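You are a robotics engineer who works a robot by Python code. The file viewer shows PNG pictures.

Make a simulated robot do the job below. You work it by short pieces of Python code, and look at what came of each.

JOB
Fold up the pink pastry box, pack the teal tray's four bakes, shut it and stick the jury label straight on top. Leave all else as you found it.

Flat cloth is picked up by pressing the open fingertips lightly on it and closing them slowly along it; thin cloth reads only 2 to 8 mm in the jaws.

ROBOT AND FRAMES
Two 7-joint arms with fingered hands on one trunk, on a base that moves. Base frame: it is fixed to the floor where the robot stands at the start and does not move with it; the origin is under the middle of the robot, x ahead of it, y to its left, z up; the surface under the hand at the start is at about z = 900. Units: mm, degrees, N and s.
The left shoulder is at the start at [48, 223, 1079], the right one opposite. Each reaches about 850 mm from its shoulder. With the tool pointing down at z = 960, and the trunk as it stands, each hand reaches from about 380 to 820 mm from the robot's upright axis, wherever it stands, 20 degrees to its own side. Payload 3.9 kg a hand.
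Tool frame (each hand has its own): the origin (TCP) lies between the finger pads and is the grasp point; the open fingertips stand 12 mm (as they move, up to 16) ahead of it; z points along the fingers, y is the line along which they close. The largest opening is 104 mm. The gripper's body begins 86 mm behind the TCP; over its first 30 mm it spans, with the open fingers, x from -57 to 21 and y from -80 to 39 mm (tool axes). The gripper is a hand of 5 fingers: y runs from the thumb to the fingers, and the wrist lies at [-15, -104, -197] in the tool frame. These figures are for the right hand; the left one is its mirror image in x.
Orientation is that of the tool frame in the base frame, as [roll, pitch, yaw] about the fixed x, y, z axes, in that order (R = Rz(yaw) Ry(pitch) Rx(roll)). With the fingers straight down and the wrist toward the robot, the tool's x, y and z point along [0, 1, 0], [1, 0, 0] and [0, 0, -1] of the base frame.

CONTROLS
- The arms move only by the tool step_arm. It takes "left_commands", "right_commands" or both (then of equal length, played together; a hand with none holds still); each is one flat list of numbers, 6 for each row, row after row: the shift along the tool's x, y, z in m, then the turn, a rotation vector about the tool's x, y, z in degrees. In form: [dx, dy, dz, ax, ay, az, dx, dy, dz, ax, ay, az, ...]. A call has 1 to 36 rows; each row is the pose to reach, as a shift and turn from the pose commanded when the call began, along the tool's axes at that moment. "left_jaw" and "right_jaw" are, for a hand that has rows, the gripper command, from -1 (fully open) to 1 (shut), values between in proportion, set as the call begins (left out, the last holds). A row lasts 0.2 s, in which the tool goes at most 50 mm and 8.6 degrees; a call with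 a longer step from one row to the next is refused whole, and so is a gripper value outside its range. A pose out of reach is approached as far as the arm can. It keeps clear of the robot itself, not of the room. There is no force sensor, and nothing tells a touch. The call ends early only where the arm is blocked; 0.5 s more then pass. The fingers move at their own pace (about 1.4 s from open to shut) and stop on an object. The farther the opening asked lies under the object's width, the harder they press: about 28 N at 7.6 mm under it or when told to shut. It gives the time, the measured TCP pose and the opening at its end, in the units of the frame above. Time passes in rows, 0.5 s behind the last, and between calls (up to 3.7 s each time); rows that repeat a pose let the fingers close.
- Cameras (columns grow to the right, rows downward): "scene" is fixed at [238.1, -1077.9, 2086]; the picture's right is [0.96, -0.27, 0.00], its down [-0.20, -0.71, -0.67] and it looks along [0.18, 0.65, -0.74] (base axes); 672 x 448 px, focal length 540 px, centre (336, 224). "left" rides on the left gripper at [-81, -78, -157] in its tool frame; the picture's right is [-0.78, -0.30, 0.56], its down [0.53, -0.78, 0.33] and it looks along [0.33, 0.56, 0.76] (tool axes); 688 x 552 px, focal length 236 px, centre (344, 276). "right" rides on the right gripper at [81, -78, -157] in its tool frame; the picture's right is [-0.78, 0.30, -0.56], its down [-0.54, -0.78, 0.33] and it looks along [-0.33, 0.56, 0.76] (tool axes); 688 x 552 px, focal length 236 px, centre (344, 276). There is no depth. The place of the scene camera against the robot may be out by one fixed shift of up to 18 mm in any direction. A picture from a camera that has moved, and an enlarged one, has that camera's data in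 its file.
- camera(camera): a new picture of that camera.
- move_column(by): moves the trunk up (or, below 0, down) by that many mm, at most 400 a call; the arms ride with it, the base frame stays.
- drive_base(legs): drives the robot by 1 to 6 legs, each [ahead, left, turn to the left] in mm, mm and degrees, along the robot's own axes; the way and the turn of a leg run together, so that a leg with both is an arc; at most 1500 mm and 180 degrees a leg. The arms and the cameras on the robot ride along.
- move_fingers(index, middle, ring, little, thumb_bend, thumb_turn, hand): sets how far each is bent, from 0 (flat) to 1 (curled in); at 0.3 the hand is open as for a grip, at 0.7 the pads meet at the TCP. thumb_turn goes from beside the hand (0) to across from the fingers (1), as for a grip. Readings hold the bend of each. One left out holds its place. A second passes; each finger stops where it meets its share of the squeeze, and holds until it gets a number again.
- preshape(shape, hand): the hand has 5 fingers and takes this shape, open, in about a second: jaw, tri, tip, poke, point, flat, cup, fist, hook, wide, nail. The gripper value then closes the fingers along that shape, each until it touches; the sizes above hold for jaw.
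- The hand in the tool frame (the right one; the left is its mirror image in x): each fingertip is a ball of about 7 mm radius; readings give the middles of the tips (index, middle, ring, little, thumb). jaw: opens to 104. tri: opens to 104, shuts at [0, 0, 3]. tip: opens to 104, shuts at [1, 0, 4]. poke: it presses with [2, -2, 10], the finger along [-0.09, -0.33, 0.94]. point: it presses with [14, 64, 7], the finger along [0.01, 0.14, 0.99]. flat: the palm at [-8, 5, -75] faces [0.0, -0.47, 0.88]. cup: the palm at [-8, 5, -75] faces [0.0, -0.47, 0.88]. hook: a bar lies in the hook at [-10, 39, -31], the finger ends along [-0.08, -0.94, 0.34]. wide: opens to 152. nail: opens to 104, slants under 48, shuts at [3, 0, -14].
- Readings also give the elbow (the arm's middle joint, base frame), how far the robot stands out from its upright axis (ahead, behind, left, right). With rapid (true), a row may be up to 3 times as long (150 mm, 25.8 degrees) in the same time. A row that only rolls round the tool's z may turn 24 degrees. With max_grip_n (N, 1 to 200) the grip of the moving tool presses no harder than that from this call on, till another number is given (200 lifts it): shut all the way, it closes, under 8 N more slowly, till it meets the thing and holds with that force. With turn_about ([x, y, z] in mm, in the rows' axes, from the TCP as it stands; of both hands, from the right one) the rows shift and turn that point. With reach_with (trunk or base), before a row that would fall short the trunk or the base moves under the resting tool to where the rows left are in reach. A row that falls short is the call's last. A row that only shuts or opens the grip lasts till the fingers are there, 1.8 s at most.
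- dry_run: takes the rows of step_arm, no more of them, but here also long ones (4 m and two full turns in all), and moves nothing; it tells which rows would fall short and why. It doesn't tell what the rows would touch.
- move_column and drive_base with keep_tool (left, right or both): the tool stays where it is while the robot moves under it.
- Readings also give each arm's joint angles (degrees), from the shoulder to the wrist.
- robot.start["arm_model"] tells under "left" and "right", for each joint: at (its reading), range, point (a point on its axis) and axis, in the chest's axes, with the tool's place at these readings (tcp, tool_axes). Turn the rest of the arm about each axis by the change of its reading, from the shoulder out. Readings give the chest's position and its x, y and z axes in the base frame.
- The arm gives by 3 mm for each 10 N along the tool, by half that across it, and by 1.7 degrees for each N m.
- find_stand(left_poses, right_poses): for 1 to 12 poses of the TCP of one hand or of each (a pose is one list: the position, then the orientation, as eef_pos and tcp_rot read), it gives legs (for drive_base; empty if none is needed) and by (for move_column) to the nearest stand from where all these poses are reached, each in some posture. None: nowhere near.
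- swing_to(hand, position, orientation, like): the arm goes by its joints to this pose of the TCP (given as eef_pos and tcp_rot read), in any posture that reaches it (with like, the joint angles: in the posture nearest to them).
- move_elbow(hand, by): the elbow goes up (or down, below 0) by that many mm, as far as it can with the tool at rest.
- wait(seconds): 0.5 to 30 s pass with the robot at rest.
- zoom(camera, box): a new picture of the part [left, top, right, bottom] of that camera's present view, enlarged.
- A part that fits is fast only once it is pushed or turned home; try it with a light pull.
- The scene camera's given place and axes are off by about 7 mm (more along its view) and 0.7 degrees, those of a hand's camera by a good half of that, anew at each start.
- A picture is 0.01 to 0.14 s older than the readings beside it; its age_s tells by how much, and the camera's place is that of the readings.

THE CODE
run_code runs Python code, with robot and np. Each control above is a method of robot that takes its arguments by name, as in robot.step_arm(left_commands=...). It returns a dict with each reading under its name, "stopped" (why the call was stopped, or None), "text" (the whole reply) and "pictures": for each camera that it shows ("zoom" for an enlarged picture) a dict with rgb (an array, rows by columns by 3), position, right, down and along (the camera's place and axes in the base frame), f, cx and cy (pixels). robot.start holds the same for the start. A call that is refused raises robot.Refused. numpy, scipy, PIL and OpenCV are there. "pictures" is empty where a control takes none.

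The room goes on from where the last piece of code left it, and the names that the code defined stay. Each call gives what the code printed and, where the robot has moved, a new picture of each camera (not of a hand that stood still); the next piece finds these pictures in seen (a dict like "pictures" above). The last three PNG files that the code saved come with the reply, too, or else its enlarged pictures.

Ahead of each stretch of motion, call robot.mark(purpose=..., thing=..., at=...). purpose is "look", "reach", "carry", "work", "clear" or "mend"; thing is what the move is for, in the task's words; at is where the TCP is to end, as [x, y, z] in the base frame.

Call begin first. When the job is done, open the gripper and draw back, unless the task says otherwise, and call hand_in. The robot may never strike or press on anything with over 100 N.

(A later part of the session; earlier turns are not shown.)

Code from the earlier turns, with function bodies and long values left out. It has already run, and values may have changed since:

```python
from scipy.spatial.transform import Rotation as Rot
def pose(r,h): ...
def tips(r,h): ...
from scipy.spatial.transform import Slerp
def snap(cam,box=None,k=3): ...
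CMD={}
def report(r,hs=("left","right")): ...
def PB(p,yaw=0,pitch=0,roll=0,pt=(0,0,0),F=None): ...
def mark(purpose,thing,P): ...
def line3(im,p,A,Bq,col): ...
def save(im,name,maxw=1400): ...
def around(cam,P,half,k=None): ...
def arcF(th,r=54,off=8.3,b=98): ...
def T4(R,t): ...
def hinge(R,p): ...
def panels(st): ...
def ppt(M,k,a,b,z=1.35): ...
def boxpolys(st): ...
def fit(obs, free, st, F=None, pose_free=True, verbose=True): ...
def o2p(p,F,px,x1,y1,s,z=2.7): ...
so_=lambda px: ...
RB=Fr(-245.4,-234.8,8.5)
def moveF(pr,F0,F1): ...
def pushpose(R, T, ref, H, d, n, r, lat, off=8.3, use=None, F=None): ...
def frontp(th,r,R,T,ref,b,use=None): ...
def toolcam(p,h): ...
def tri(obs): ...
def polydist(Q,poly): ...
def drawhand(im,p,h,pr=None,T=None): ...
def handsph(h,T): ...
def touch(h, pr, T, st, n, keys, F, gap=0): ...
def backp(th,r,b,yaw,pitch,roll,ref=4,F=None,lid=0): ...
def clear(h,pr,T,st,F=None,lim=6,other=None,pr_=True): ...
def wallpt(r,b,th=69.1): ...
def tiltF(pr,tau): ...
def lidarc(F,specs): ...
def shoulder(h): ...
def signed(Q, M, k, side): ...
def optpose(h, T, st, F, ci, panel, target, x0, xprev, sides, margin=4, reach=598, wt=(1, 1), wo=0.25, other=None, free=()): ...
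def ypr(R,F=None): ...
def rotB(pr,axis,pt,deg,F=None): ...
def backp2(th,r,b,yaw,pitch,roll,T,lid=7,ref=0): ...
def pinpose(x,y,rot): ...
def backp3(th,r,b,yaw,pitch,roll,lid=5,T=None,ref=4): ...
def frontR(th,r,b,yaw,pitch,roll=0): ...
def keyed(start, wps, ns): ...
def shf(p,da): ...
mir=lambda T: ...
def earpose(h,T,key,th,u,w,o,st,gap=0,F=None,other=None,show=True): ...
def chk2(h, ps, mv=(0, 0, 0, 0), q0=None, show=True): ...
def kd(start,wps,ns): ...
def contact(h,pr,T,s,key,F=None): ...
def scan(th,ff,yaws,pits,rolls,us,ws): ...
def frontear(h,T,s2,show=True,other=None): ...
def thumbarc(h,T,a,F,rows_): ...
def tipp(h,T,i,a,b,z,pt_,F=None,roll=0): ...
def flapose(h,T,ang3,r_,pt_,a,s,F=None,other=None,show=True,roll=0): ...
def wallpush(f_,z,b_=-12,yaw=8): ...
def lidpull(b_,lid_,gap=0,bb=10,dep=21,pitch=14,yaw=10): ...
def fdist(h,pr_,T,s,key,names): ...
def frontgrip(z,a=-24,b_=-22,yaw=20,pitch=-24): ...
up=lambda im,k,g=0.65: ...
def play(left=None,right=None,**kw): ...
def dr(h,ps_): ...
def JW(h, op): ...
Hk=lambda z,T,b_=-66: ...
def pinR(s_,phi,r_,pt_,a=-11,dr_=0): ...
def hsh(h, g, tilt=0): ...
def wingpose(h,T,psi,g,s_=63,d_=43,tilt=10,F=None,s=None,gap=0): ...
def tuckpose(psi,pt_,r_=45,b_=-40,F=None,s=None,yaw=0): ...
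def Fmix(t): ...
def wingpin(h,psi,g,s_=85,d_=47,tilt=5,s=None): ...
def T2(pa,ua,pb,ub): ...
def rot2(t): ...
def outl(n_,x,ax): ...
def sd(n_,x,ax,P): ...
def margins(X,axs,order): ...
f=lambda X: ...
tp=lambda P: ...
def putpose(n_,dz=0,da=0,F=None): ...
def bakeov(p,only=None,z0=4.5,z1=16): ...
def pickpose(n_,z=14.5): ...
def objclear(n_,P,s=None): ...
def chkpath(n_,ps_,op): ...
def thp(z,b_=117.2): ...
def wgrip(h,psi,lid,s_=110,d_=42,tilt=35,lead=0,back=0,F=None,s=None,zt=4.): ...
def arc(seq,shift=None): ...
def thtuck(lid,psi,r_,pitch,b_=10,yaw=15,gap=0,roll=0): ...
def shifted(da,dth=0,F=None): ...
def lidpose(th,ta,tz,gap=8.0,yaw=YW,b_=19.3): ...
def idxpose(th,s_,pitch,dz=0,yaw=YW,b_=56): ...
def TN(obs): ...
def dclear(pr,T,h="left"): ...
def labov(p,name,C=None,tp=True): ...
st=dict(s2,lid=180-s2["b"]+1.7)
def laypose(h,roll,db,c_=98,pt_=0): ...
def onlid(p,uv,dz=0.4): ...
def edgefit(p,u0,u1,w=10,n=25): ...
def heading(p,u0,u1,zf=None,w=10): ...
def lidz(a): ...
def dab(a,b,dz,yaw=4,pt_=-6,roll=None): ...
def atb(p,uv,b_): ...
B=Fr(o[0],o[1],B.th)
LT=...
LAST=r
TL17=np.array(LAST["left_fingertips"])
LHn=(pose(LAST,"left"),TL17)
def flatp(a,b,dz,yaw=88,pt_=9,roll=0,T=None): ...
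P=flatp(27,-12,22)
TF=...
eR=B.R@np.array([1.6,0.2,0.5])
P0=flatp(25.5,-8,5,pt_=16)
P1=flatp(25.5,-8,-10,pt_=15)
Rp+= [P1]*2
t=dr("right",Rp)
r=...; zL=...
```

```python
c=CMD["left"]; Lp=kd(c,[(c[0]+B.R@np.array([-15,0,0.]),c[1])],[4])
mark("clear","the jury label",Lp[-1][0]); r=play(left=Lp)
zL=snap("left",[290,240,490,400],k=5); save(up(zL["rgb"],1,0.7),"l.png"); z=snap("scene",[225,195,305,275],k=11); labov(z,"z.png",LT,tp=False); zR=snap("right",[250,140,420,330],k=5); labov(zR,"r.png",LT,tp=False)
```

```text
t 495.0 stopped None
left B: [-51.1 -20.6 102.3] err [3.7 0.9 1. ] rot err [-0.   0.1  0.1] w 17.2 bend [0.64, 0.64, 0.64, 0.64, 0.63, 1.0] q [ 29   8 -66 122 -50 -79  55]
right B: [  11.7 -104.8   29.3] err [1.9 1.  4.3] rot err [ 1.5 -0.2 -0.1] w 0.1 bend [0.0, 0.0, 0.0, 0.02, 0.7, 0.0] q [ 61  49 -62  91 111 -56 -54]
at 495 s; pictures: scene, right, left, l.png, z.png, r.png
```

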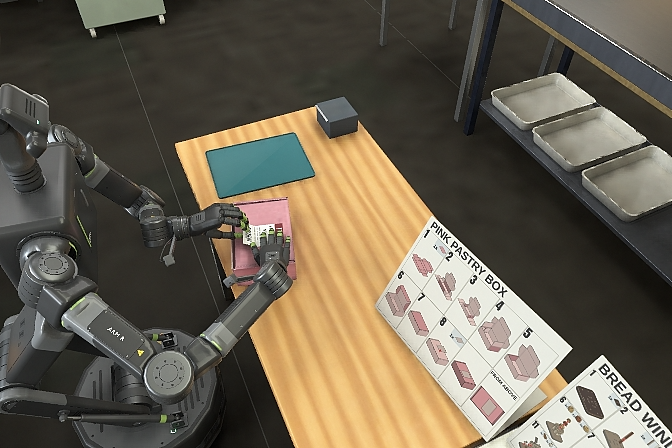

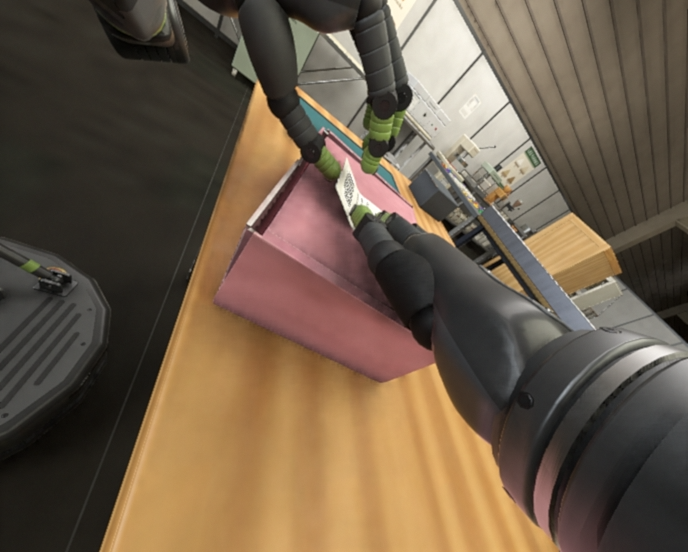

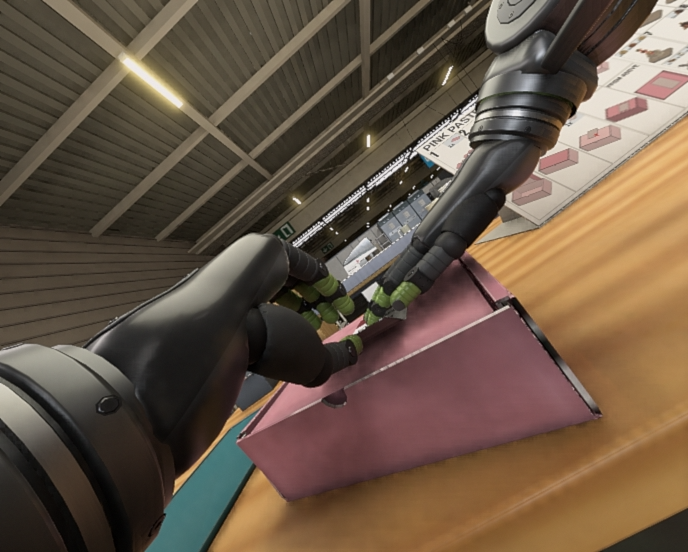

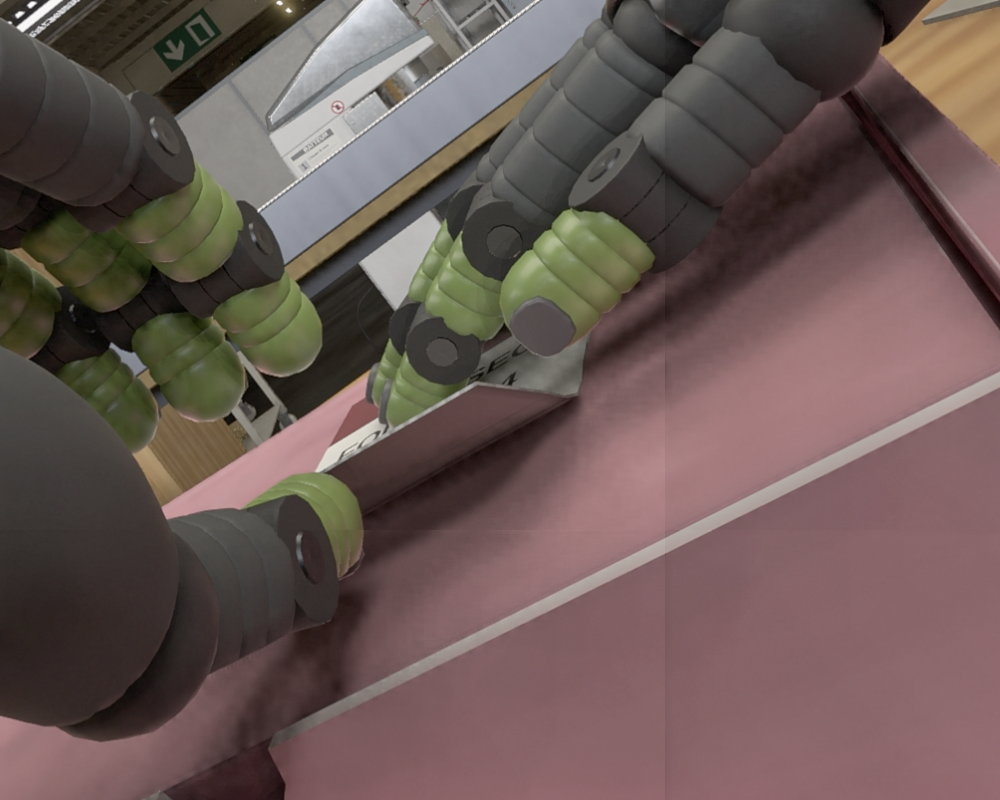

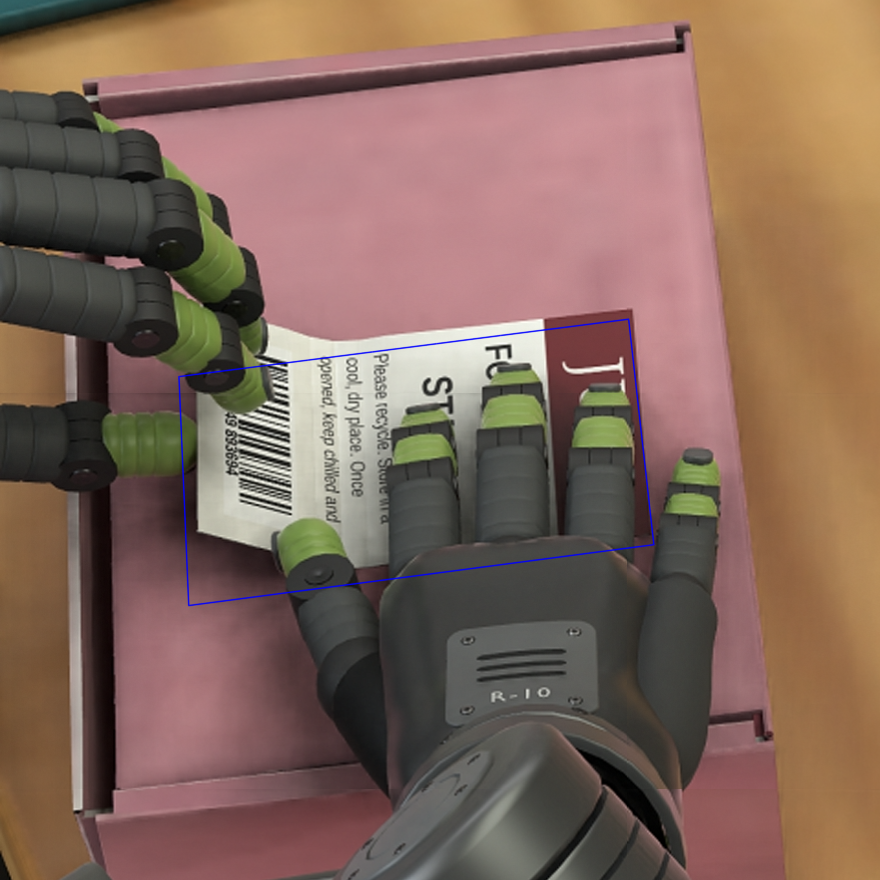

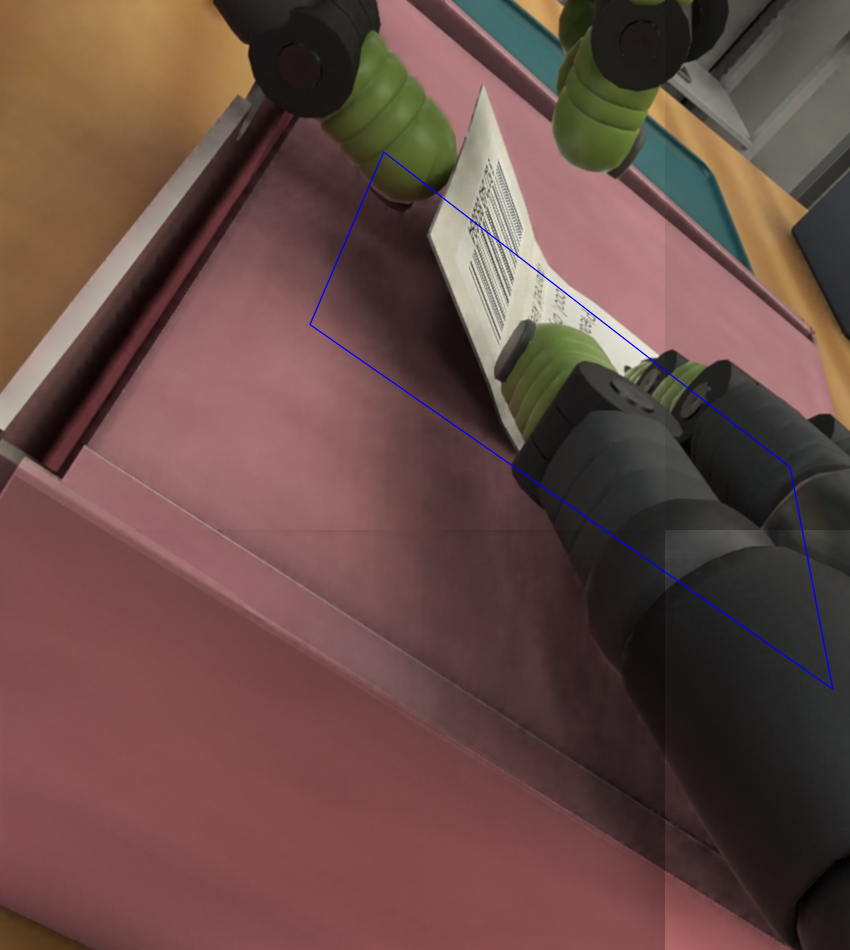

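```python
c=CMD["left"]; RHn=pose(LAST,"right"); PLr=PB([-35,235,185],0,45); sl=Slerp([0,1],Rot.from_matrix([c[1],PLr[1]]))
W=[(c[0]+B.R@np.array([-22,1,4.]),c[1]),(B.w([-80,40,145]),sl(0.2).as_matrix()),PLr]
Lp=kd(c,W,[2,3,6]); t=dr("left",Lp); print(t,chk2("left",Lp,show=False))
for a in Lp[:5]: clear("left",a,TL17,st,lim=15)
if t.startswith("every"):
    mark("clear","the jury label",PLr[0]); r=play(left=Lp[:3])
    if not r["stopped"]: r=play(left=Lp[3:],left_jaw=-0.6,max_grip_n=200)
    z=snap("scene",[225,195,305,275],k=11); labov(z,"z.png",LT,tp=False); zR=snap("right",[250,140,420,330],k=5); labov(zR,"r.png",LT,tp=False)
```

```text
every row is in reach [20, 18, 16, 11, 7, 4, 2, 1, 1, 4, 8]
   thumb3/f- 3; thumb3/lid- 7; thumb3/tuck- 7
   thumb3/f+ 6; thumb3/lid- 11; thumb3/tuck- 12
   
   
   
t 496.0 stopped None
left B: [-75.6  -7.7 118.1] err [2.  1.1 3.1] rot err [-0.3  0.   0. ] w 17.2 bend [0.64, 0.64, 0.64, 0.64, 0.63, 1.0] q [ 28  10 -67 128 -49 -83  52]
right B: [  11.7 -104.6   29.8] err [1.9 1.2 4.8] rot err [ 1.6 -0.2 -0. ] w 0.1 bend [0.0, 0.0, 0.0, 0.03, 0.7, 0.0] q [ 61  49 -62  91 111 -56 -54]
t 498.2 stopped None
left B: [-35.7 237.7 186.4] err [-0.7  2.7  1.4] rot err [-0.5  0.  -0. ] w 83.2 bend [0.38, 0.38, 0.38, 0.38, 0.38, 0.98] q [ 31  52 -25 136  12 -61  50]
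right B: [  12.  -103.7   29.9] err [2.2 2.2 4.9] rot err [ 1.6 -0.3 -0.2] w 0.1 bend [0.0, 0.0, 0.0, 0.02, 0.7, 0.0] q [ 61  49 -62  91 111 -56 -54]
at 498 s; pictures: scene, left, z.png, r.png
```

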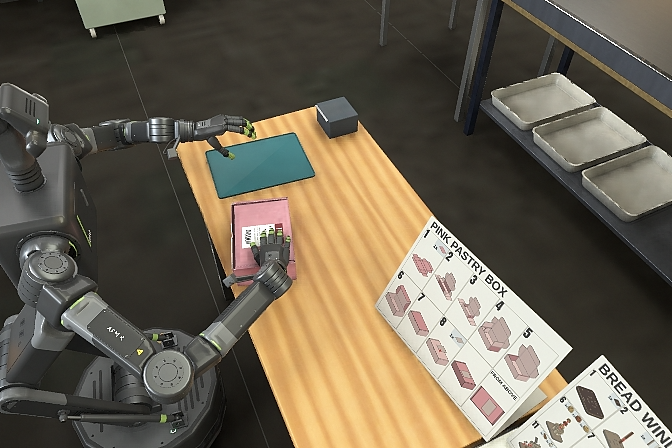

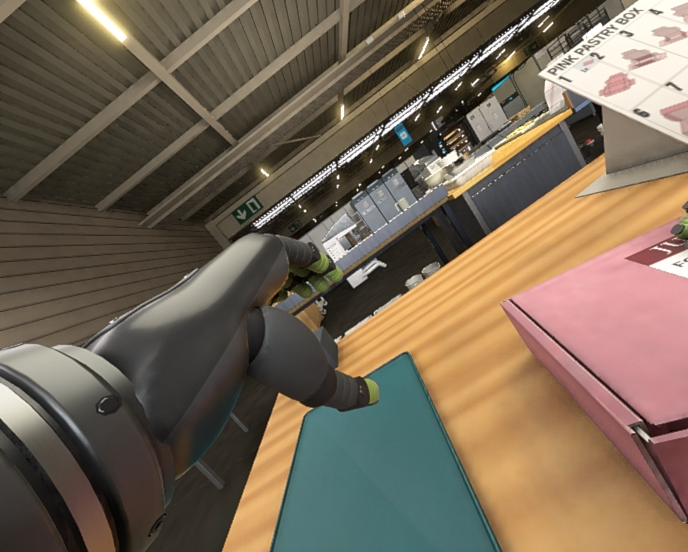

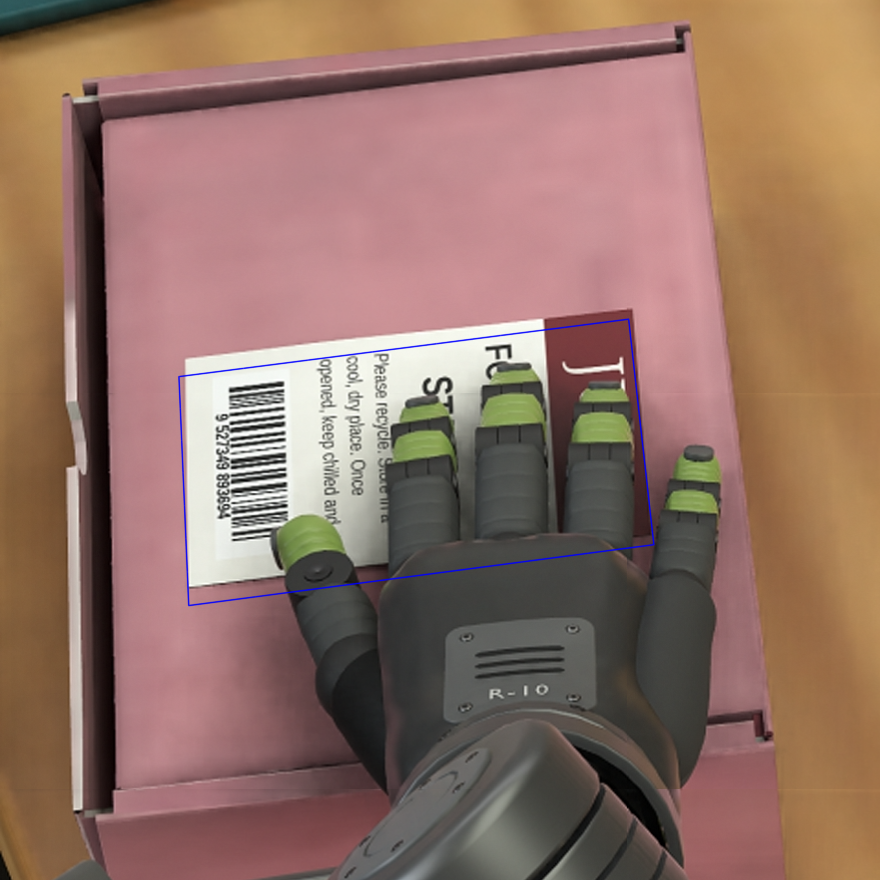

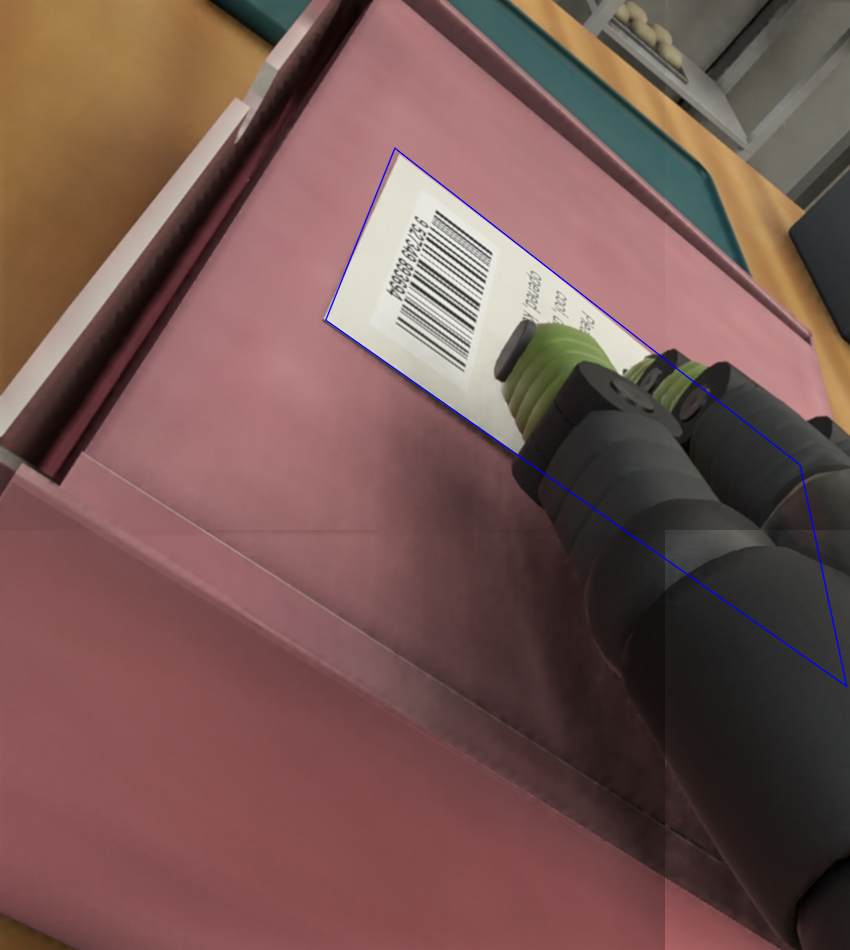

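```python
TF=np.array([[11.4,96.,-24.3],[-10.7,106.6,-18.8],[-33.2,97.8,-24.7],[-55.2,73.,-33.6],[40.7,57.1,-46.7]])
def pressat(a,b,prev,dz=-10.5):
    W=[flatp(prev[0],prev[1],5,pt_=16),flatp(a,b,7,pt_=16.5),flatp(a,b,dz,pt_=16)]
    return kd(CMD["right"] if not SEQ else SEQ[-1],W,[2,2,3])+[W[-1]]*2
SEQ=[]; SEQ+=pressat(0,-10,(25.5,-8)); n1=len(SEQ); SEQ+=pressat(-32,-10,(0,-10))
print(np.array([B.l(p[0]+eR+p[1]@TF[1]) for p in SEQ]).round(0).tolist()); t=dr("right",SEQ); print(t)
if t.startswith("every"):
    mark("work","the jury label",SEQ[-1][0]); r=play(right=SEQ[:n1]); print(B.l(tips(r,"right")).round(1))
    if not r["stopped"]: r=play(right=SEQ[n1:]); print(B.l(tips(r,"right")).round(1))
    z=snap("scene",[225,195,305,275],k=11); labov(z,"z.png",LT,tp=False); zL=snap("left",[590,190,688,330],k=7); save(zL["rgb"],"l.png")
```

```text
[[26.0, -8.0, 81.0], [25.0, -8.0, 86.0], [13.0, -9.0, 87.0], [0.0, -10.0, 88.0], [-0.0, -10.0, 85.0], [-0.0, -10.0, 79.0], [-0.0, -10.0, 70.0], [0.0, -10.0, 70.0], [0.0, -10.0, 70.0], [-0.0, -10.0, 81.0], [-0.0, -10.0, 86.0], [-16.0, -10.0, 86.0], [-32.0, -10.0, 87.0], [-32.0, -10.0, 84.0], [-32.0, -10.0, 78.0], [-32.0, -10.0, 69.0], [-32.0, -10.0, 69.0], [-32.0, -10.0, 69.0]]
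every row is in reach
t 500.5 stopped None
left B: [-33.7 237.9 185.7] err [1.3 2.9 0.7] rot err [-0.5  0.  -0. ] w 83.2 bend [0.38, 0.38, 0.38, 0.38, 0.38, 0.98] q [ 31  52 -25 136  11 -61  50]
right B: [ -15.1 -107.    25.9] err [0.5 0.1 3.9] rot err [ 1.7 -0.4 -0.3] w 0.1 bend [0.0, 0.0, 0.0, 0.01, 0.7, 0.0] q [ 59  53 -62  98 111 -52 -53]
[[-23.5 -22.2  78.7]
 [ -1.3 -11.3  80.3]
 [ 21.5 -22.1  80.7]
 [ 42.  -48.3  81. ]
 [-54.5 -65.1  87.5]]
t 502.9 stopped None
left B: [-33.6 238.2 185.6] err [1.4 3.2 0.6] rot err [-0.5  0.  -0. ] w 83.2 bend [0.38, 0.38, 0.38, 0.38, 0.38, 0.98] q [ 31  52 -26 136  11 -61  50]
right B: [ -47.6 -106.4   24.6] err [0.  0.7 3.5] rot err [ 1.4 -0.3 -0.1] w 95.9 bend [0.0, 0.0, 0.0, 0.0, 0.7, 0.0] q [ 57  57 -64 106 109 -49 -49]
[[-56.6 -21.9  79.6]
 [-33.1 -10.8  78. ]
 [-12.9 -21.4  78.9]
 [  9.9 -46.   82. ]
 [-87.2 -64.4  86. ]]
at 503 s; pictures: scene, right, z.png, l.png
```

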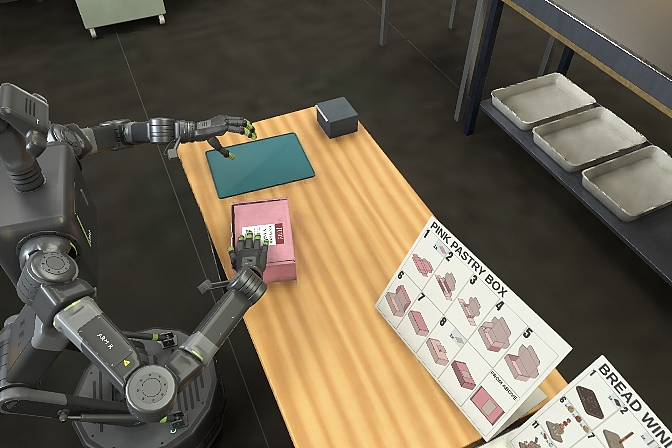

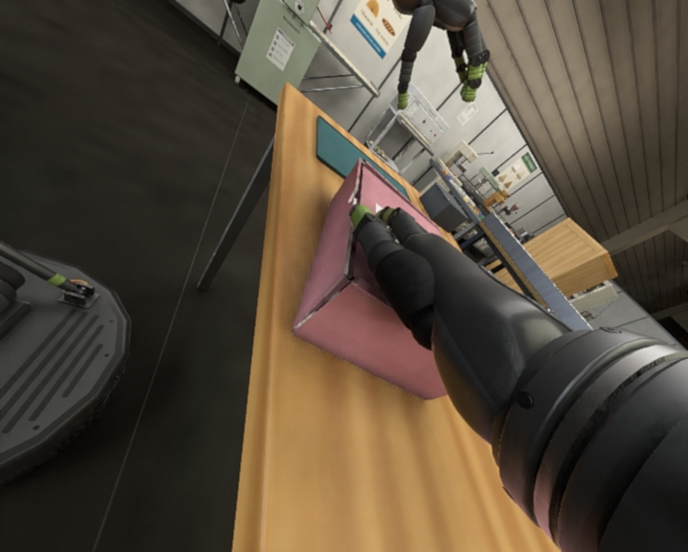

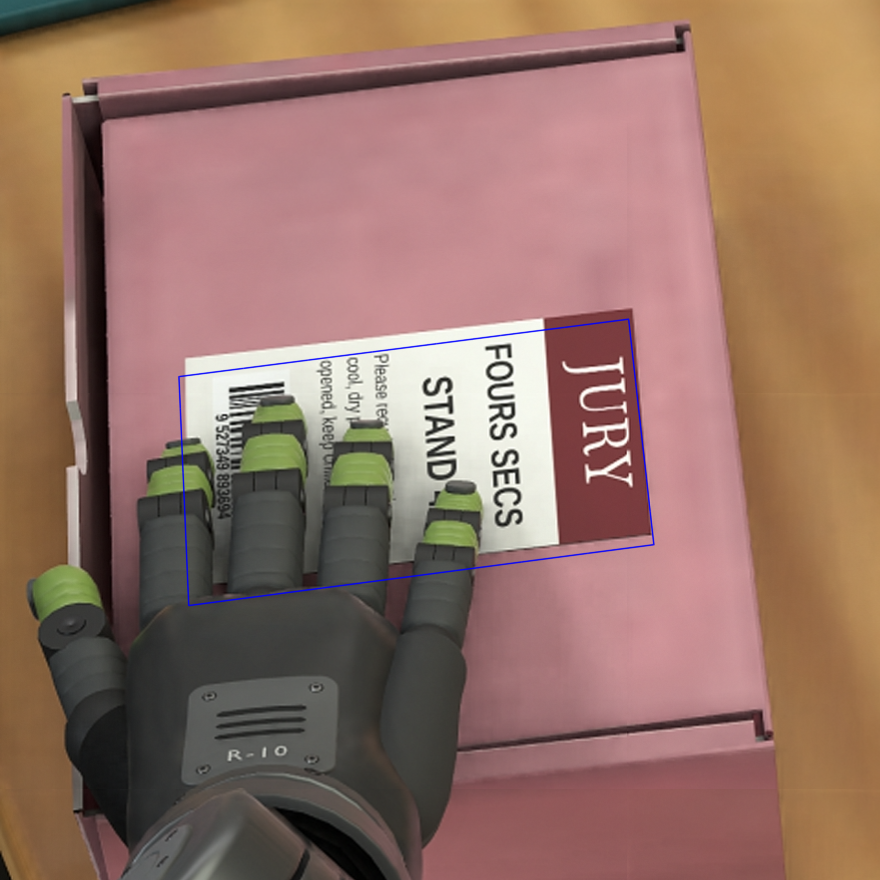

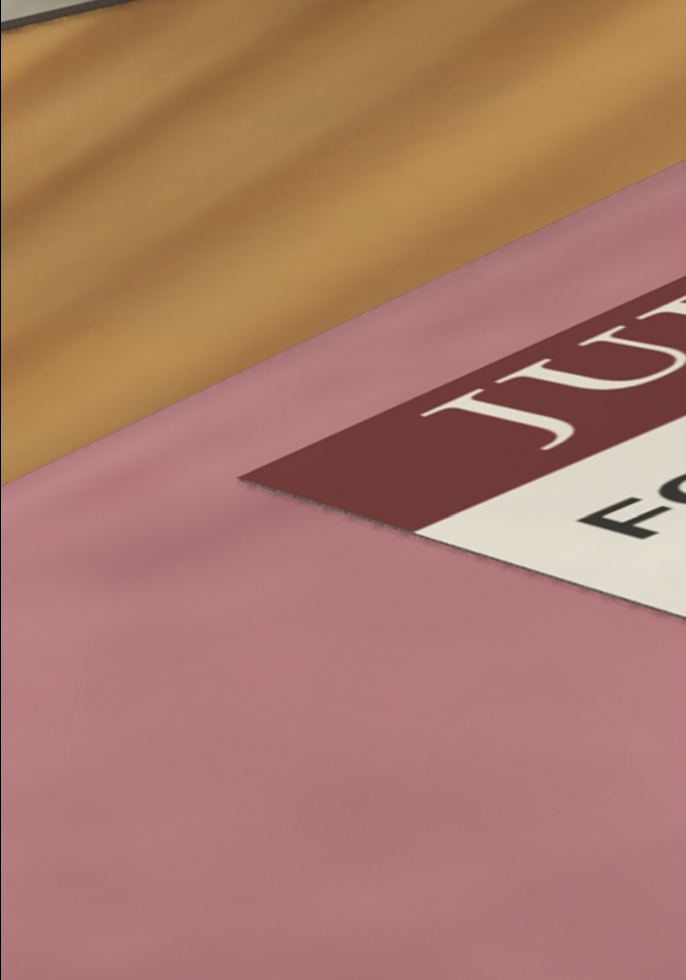

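```python
z_before=z
Rp=kd(CMD["right"],[flatp(-32,-10,-4.5,pt_=16),flatp(-24,-10,-4.7,pt_=16)],[2,3]); t=dr("right",Rp); print(t)
if t.startswith("every"):
    mark("work","the jury label",Rp[-1][0]); r=play(right=Rp); print(B.l(tips(r,"right")).round(1))
    z=snap("scene",[225,195,305,275],k=11); labov(z,"z.png",LT,tp=False); zL=snap("left",[590,190,688,330],k=7); save(zL["rgb"],"l.png")
    for p in (z_before,z): print("far edge",heading(p,(634,325),(654,525),w=45),"lid back",heading(p,(692,70),(762,700),w=45),"left edge",heading(p,(220,354),(520,322),w=12))
```

```text
every row is in reach
t 504.4 stopped None
left B: [-33.8 238.1 185.8] err [1.2 3.1 0.8] rot err [-0.5  0.  -0. ] w 83.2 bend [0.38, 0.38, 0.38, 0.38, 0.38, 0.98] q [ 31  52 -26 136  11 -61  50]
right B: [ -39.7 -104.3   29.7] err [-0.   2.8  2.6] rot err [ 0.9 -0.   0.3] w 0.0 bend [0.0, 0.0, 0.0, 0.0, 0.7, 0.0] q [ 58  56 -63 104 109 -51 -49]
[[-48.4 -18.1  81.7]
 [-28.   -9.3  78.5]
 [ -4.5 -19.1  79.6]
 [ 17.7 -43.1  86.2]
 [-79.2 -62.   91. ]]
far edge (np.float64(-1.66), array([ 55.3, -17.9]), np.float64(2.08), np.float64(67.0)) lid back (np.float64(-0.31), array([80.9, -6.5]), np.float64(0.1), np.float64(215.0)) left edge (np.float64(-1.16), array([-8.4, 23.4]), np.float64(0.04), np.float64(76.0))
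far edge (np.float64(-1.67), array([ 55.3, -17.9]), np.float64(2.11), np.float64(67.0)) lid back (np.float64(-0.28), array([80.9, -6.5]), np.float64(0.08), np.float64(215.0)) left edge (np.float64(-1.16), array([-8.4, 23.4]), np.float64(0.04), np.float64(76.0))
at 504 s; pictures: scene, right, z.png, l.png
```

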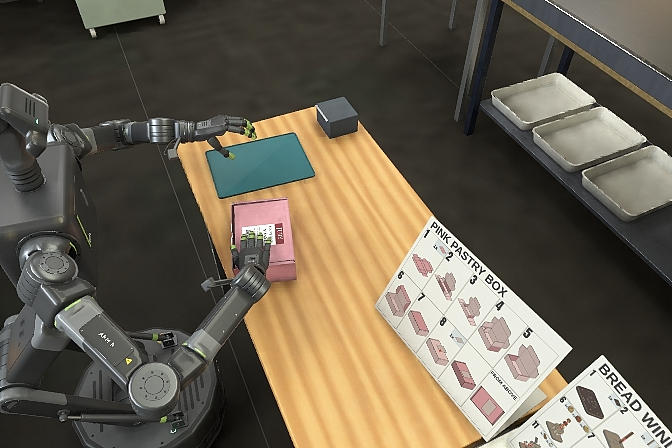

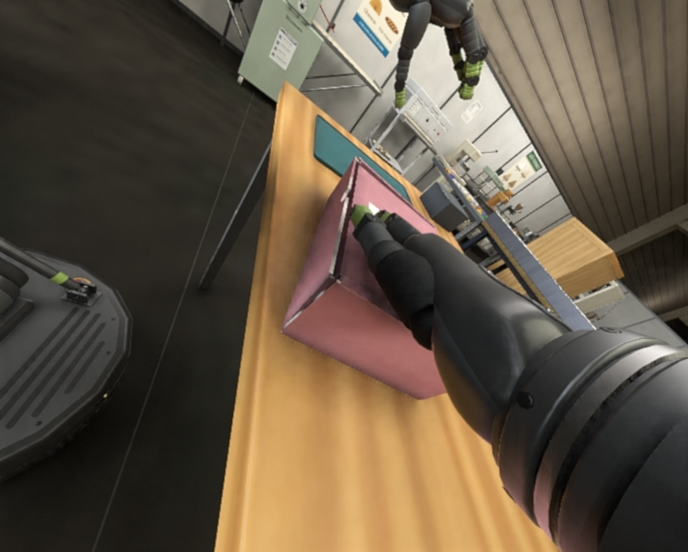

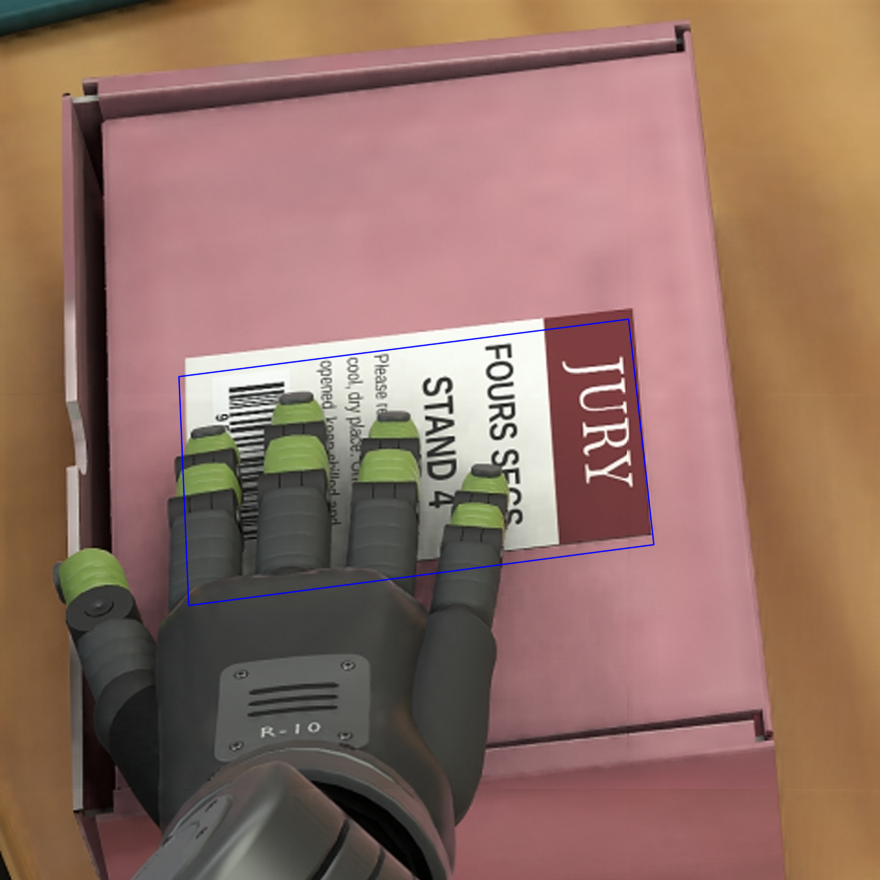

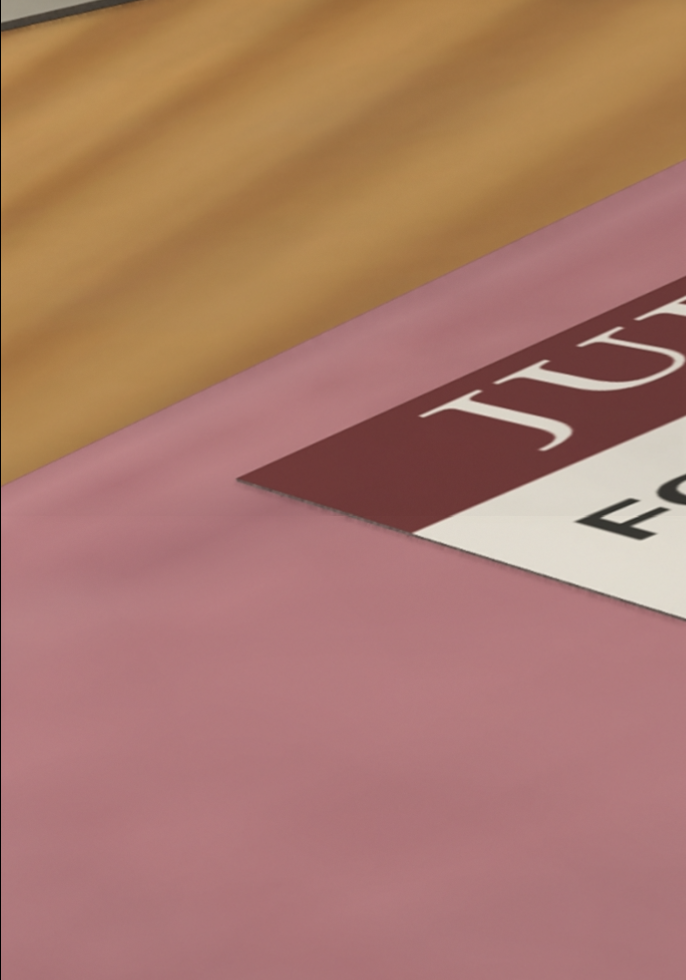

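```python
def pressat(a,b,prev,dz=-10.5,first=False):
    W=[flatp(prev[0],prev[1],4,pt_=16),flatp(a,b,6,pt_=16.5),flatp(a,b,dz,pt_=16)]
    return kd(CMD["right"] if not SEQ else SEQ[-1],W,[1 if first else 2,2,2])+[W[-1]]*2
SEQ=[]; prev=(-24,-10)
for i,ab in enumerate([(-25,11),(29,10),(29,-33),(-25,-32)]):
    SEQ+=pressat(ab[0],ab[1],prev,first=(i==0)); prev=ab
SEQ+=kd(SEQ[-1],[flatp(-25,-34,10,pt_=16),flatp(-22,-50,35,pt_=15)],[2,2])
print(len(SEQ)); t=dr("right",SEQ); print(t)
if t.startswith("every") and len(SEQ)<=36:
    mark("work","the jury label",SEQ[-1][0]); r=play(right=SEQ); print(B.l(tips(r,"right")).round(1))
    z=snap("scene",[225,195,305,275],k=11); labov(z,"z.png",LT,tp=False); zR=snap("right",[250,140,440,400],k=4); save(zR["rgb"],"r.png")
```

```text
35
every row is in reach
t 511.9 stopped None
left B: [-33.4 238.3 185.6] err [1.6 3.3 0.6] rot err [-0.5  0.  -0. ] w 83.2 bend [0.38, 0.38, 0.38, 0.38, 0.38, 0.98] q [ 31  52 -25 136  11 -61  50]
right B: [ -36.7 -149.8   68. ] err [ 1.1 -1.9 -0.6] rot err [ 0.   0.1 -0. ] w 96.1 bend [0.0, 0.03, 0.0, 0.0, 0.7, 0.0] q [ 61  61 -59 104 114 -58 -49]
[[ -44.6  -63.1  117.2]
 [ -22.   -56.5  105.2]
 [   0.2  -64.   116.1]
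 [  21.3  -87.   122.3]
 [ -75.7 -105.3  128. ]]
at 512 s; pictures: scene, right, z.png, r.png
```

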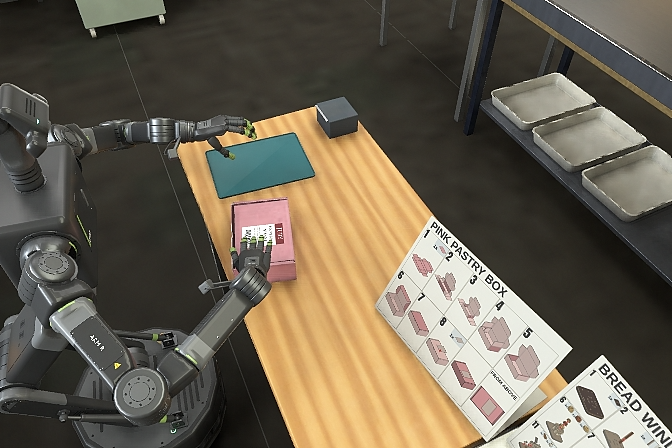

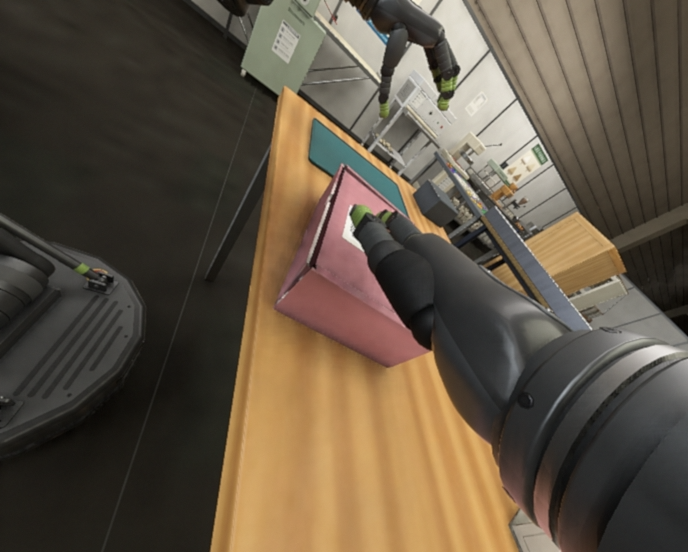

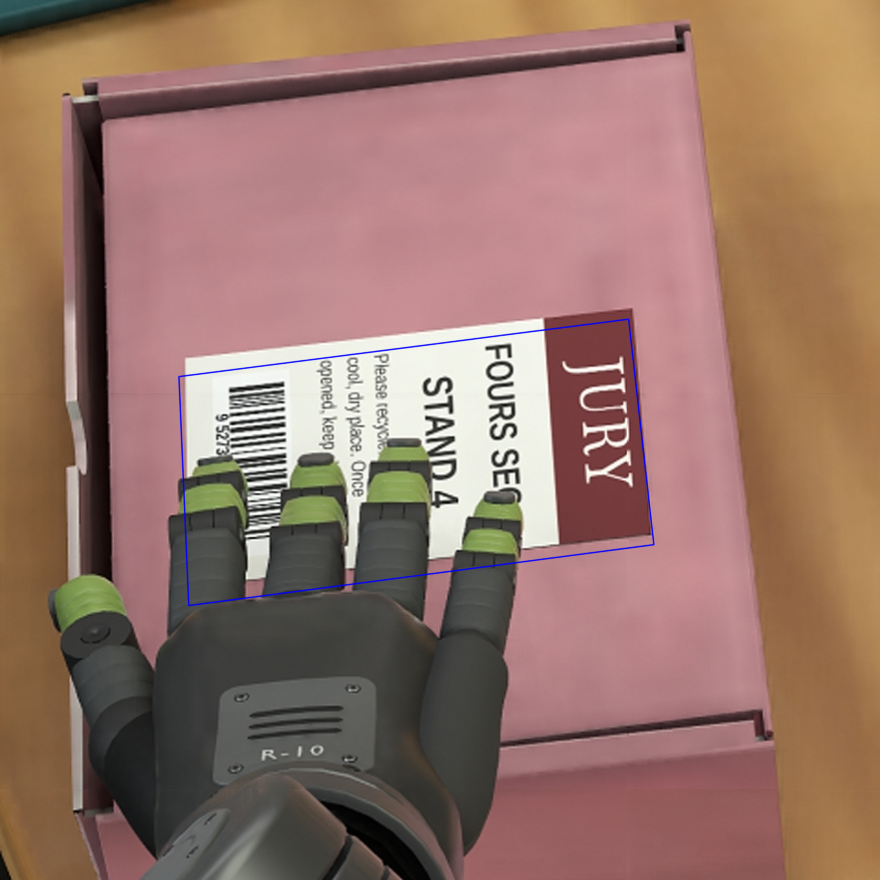

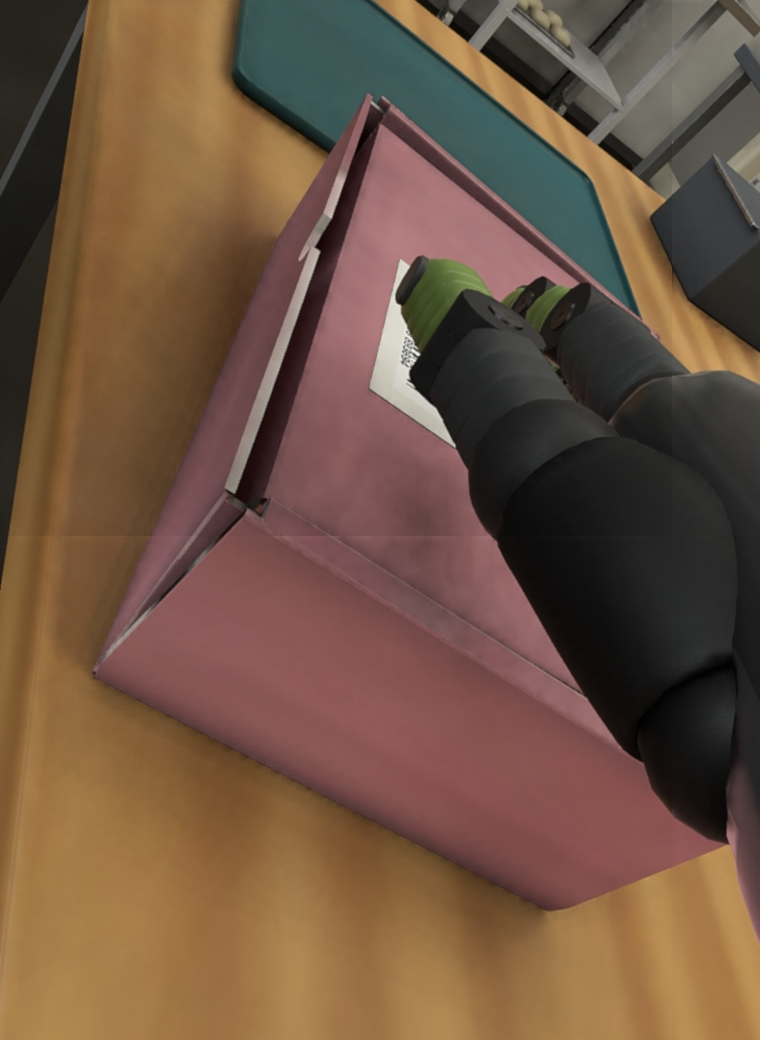

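```python
c=CMD["right"]; PE=PB([-30,-310,150],70,12); Rp=kd(c,[PE],[7]); t=dr("right",Rp); print(t,chk2("right",Rp,show=False),RB.l(PE[0])); clear("right",PE,JW("right",104),st,lim=40)
if t.startswith("every"):
    mark("clear","the finished box",PE[0]); r=play(right=Rp)
    z=snap("scene",[222,192,308,292],k=10); save(z["rgb"],"z.png"); zz=snap("scene",[165,85,375,300],k=5); save(zz["rgb"],"zz.png")
    zR=snap("right",[215,150,425,350],k=5); save(zR["rgb"],"r.png")
```

```text
every row is in reach [38, 38, 37, 37, 38, 39, 40] [ 457.7 -220.4  150. ]
   
t 513.9 stopped None
left B: [-33.6 237.9 185.6] err [1.4 2.9 0.6] rot err [-0.4 -0.   0.1] w 83.2 bend [0.38, 0.38, 0.38, 0.38, 0.38, 0.98] q [ 31  52 -25 136  11 -61  50]
right B: [ -29.3 -311.3  150.3] err [ 0.7 -1.3  0.3] rot err [0.4 0.4 0.1] w 96.1 bend [0.0, 0.01, 0.0, 0.0, 0.7, 0.0] q [ 63  83 -52 103 124 -64 -47]
at 514 s; pictures: scene, right, z.png, zz.png, r.png
```

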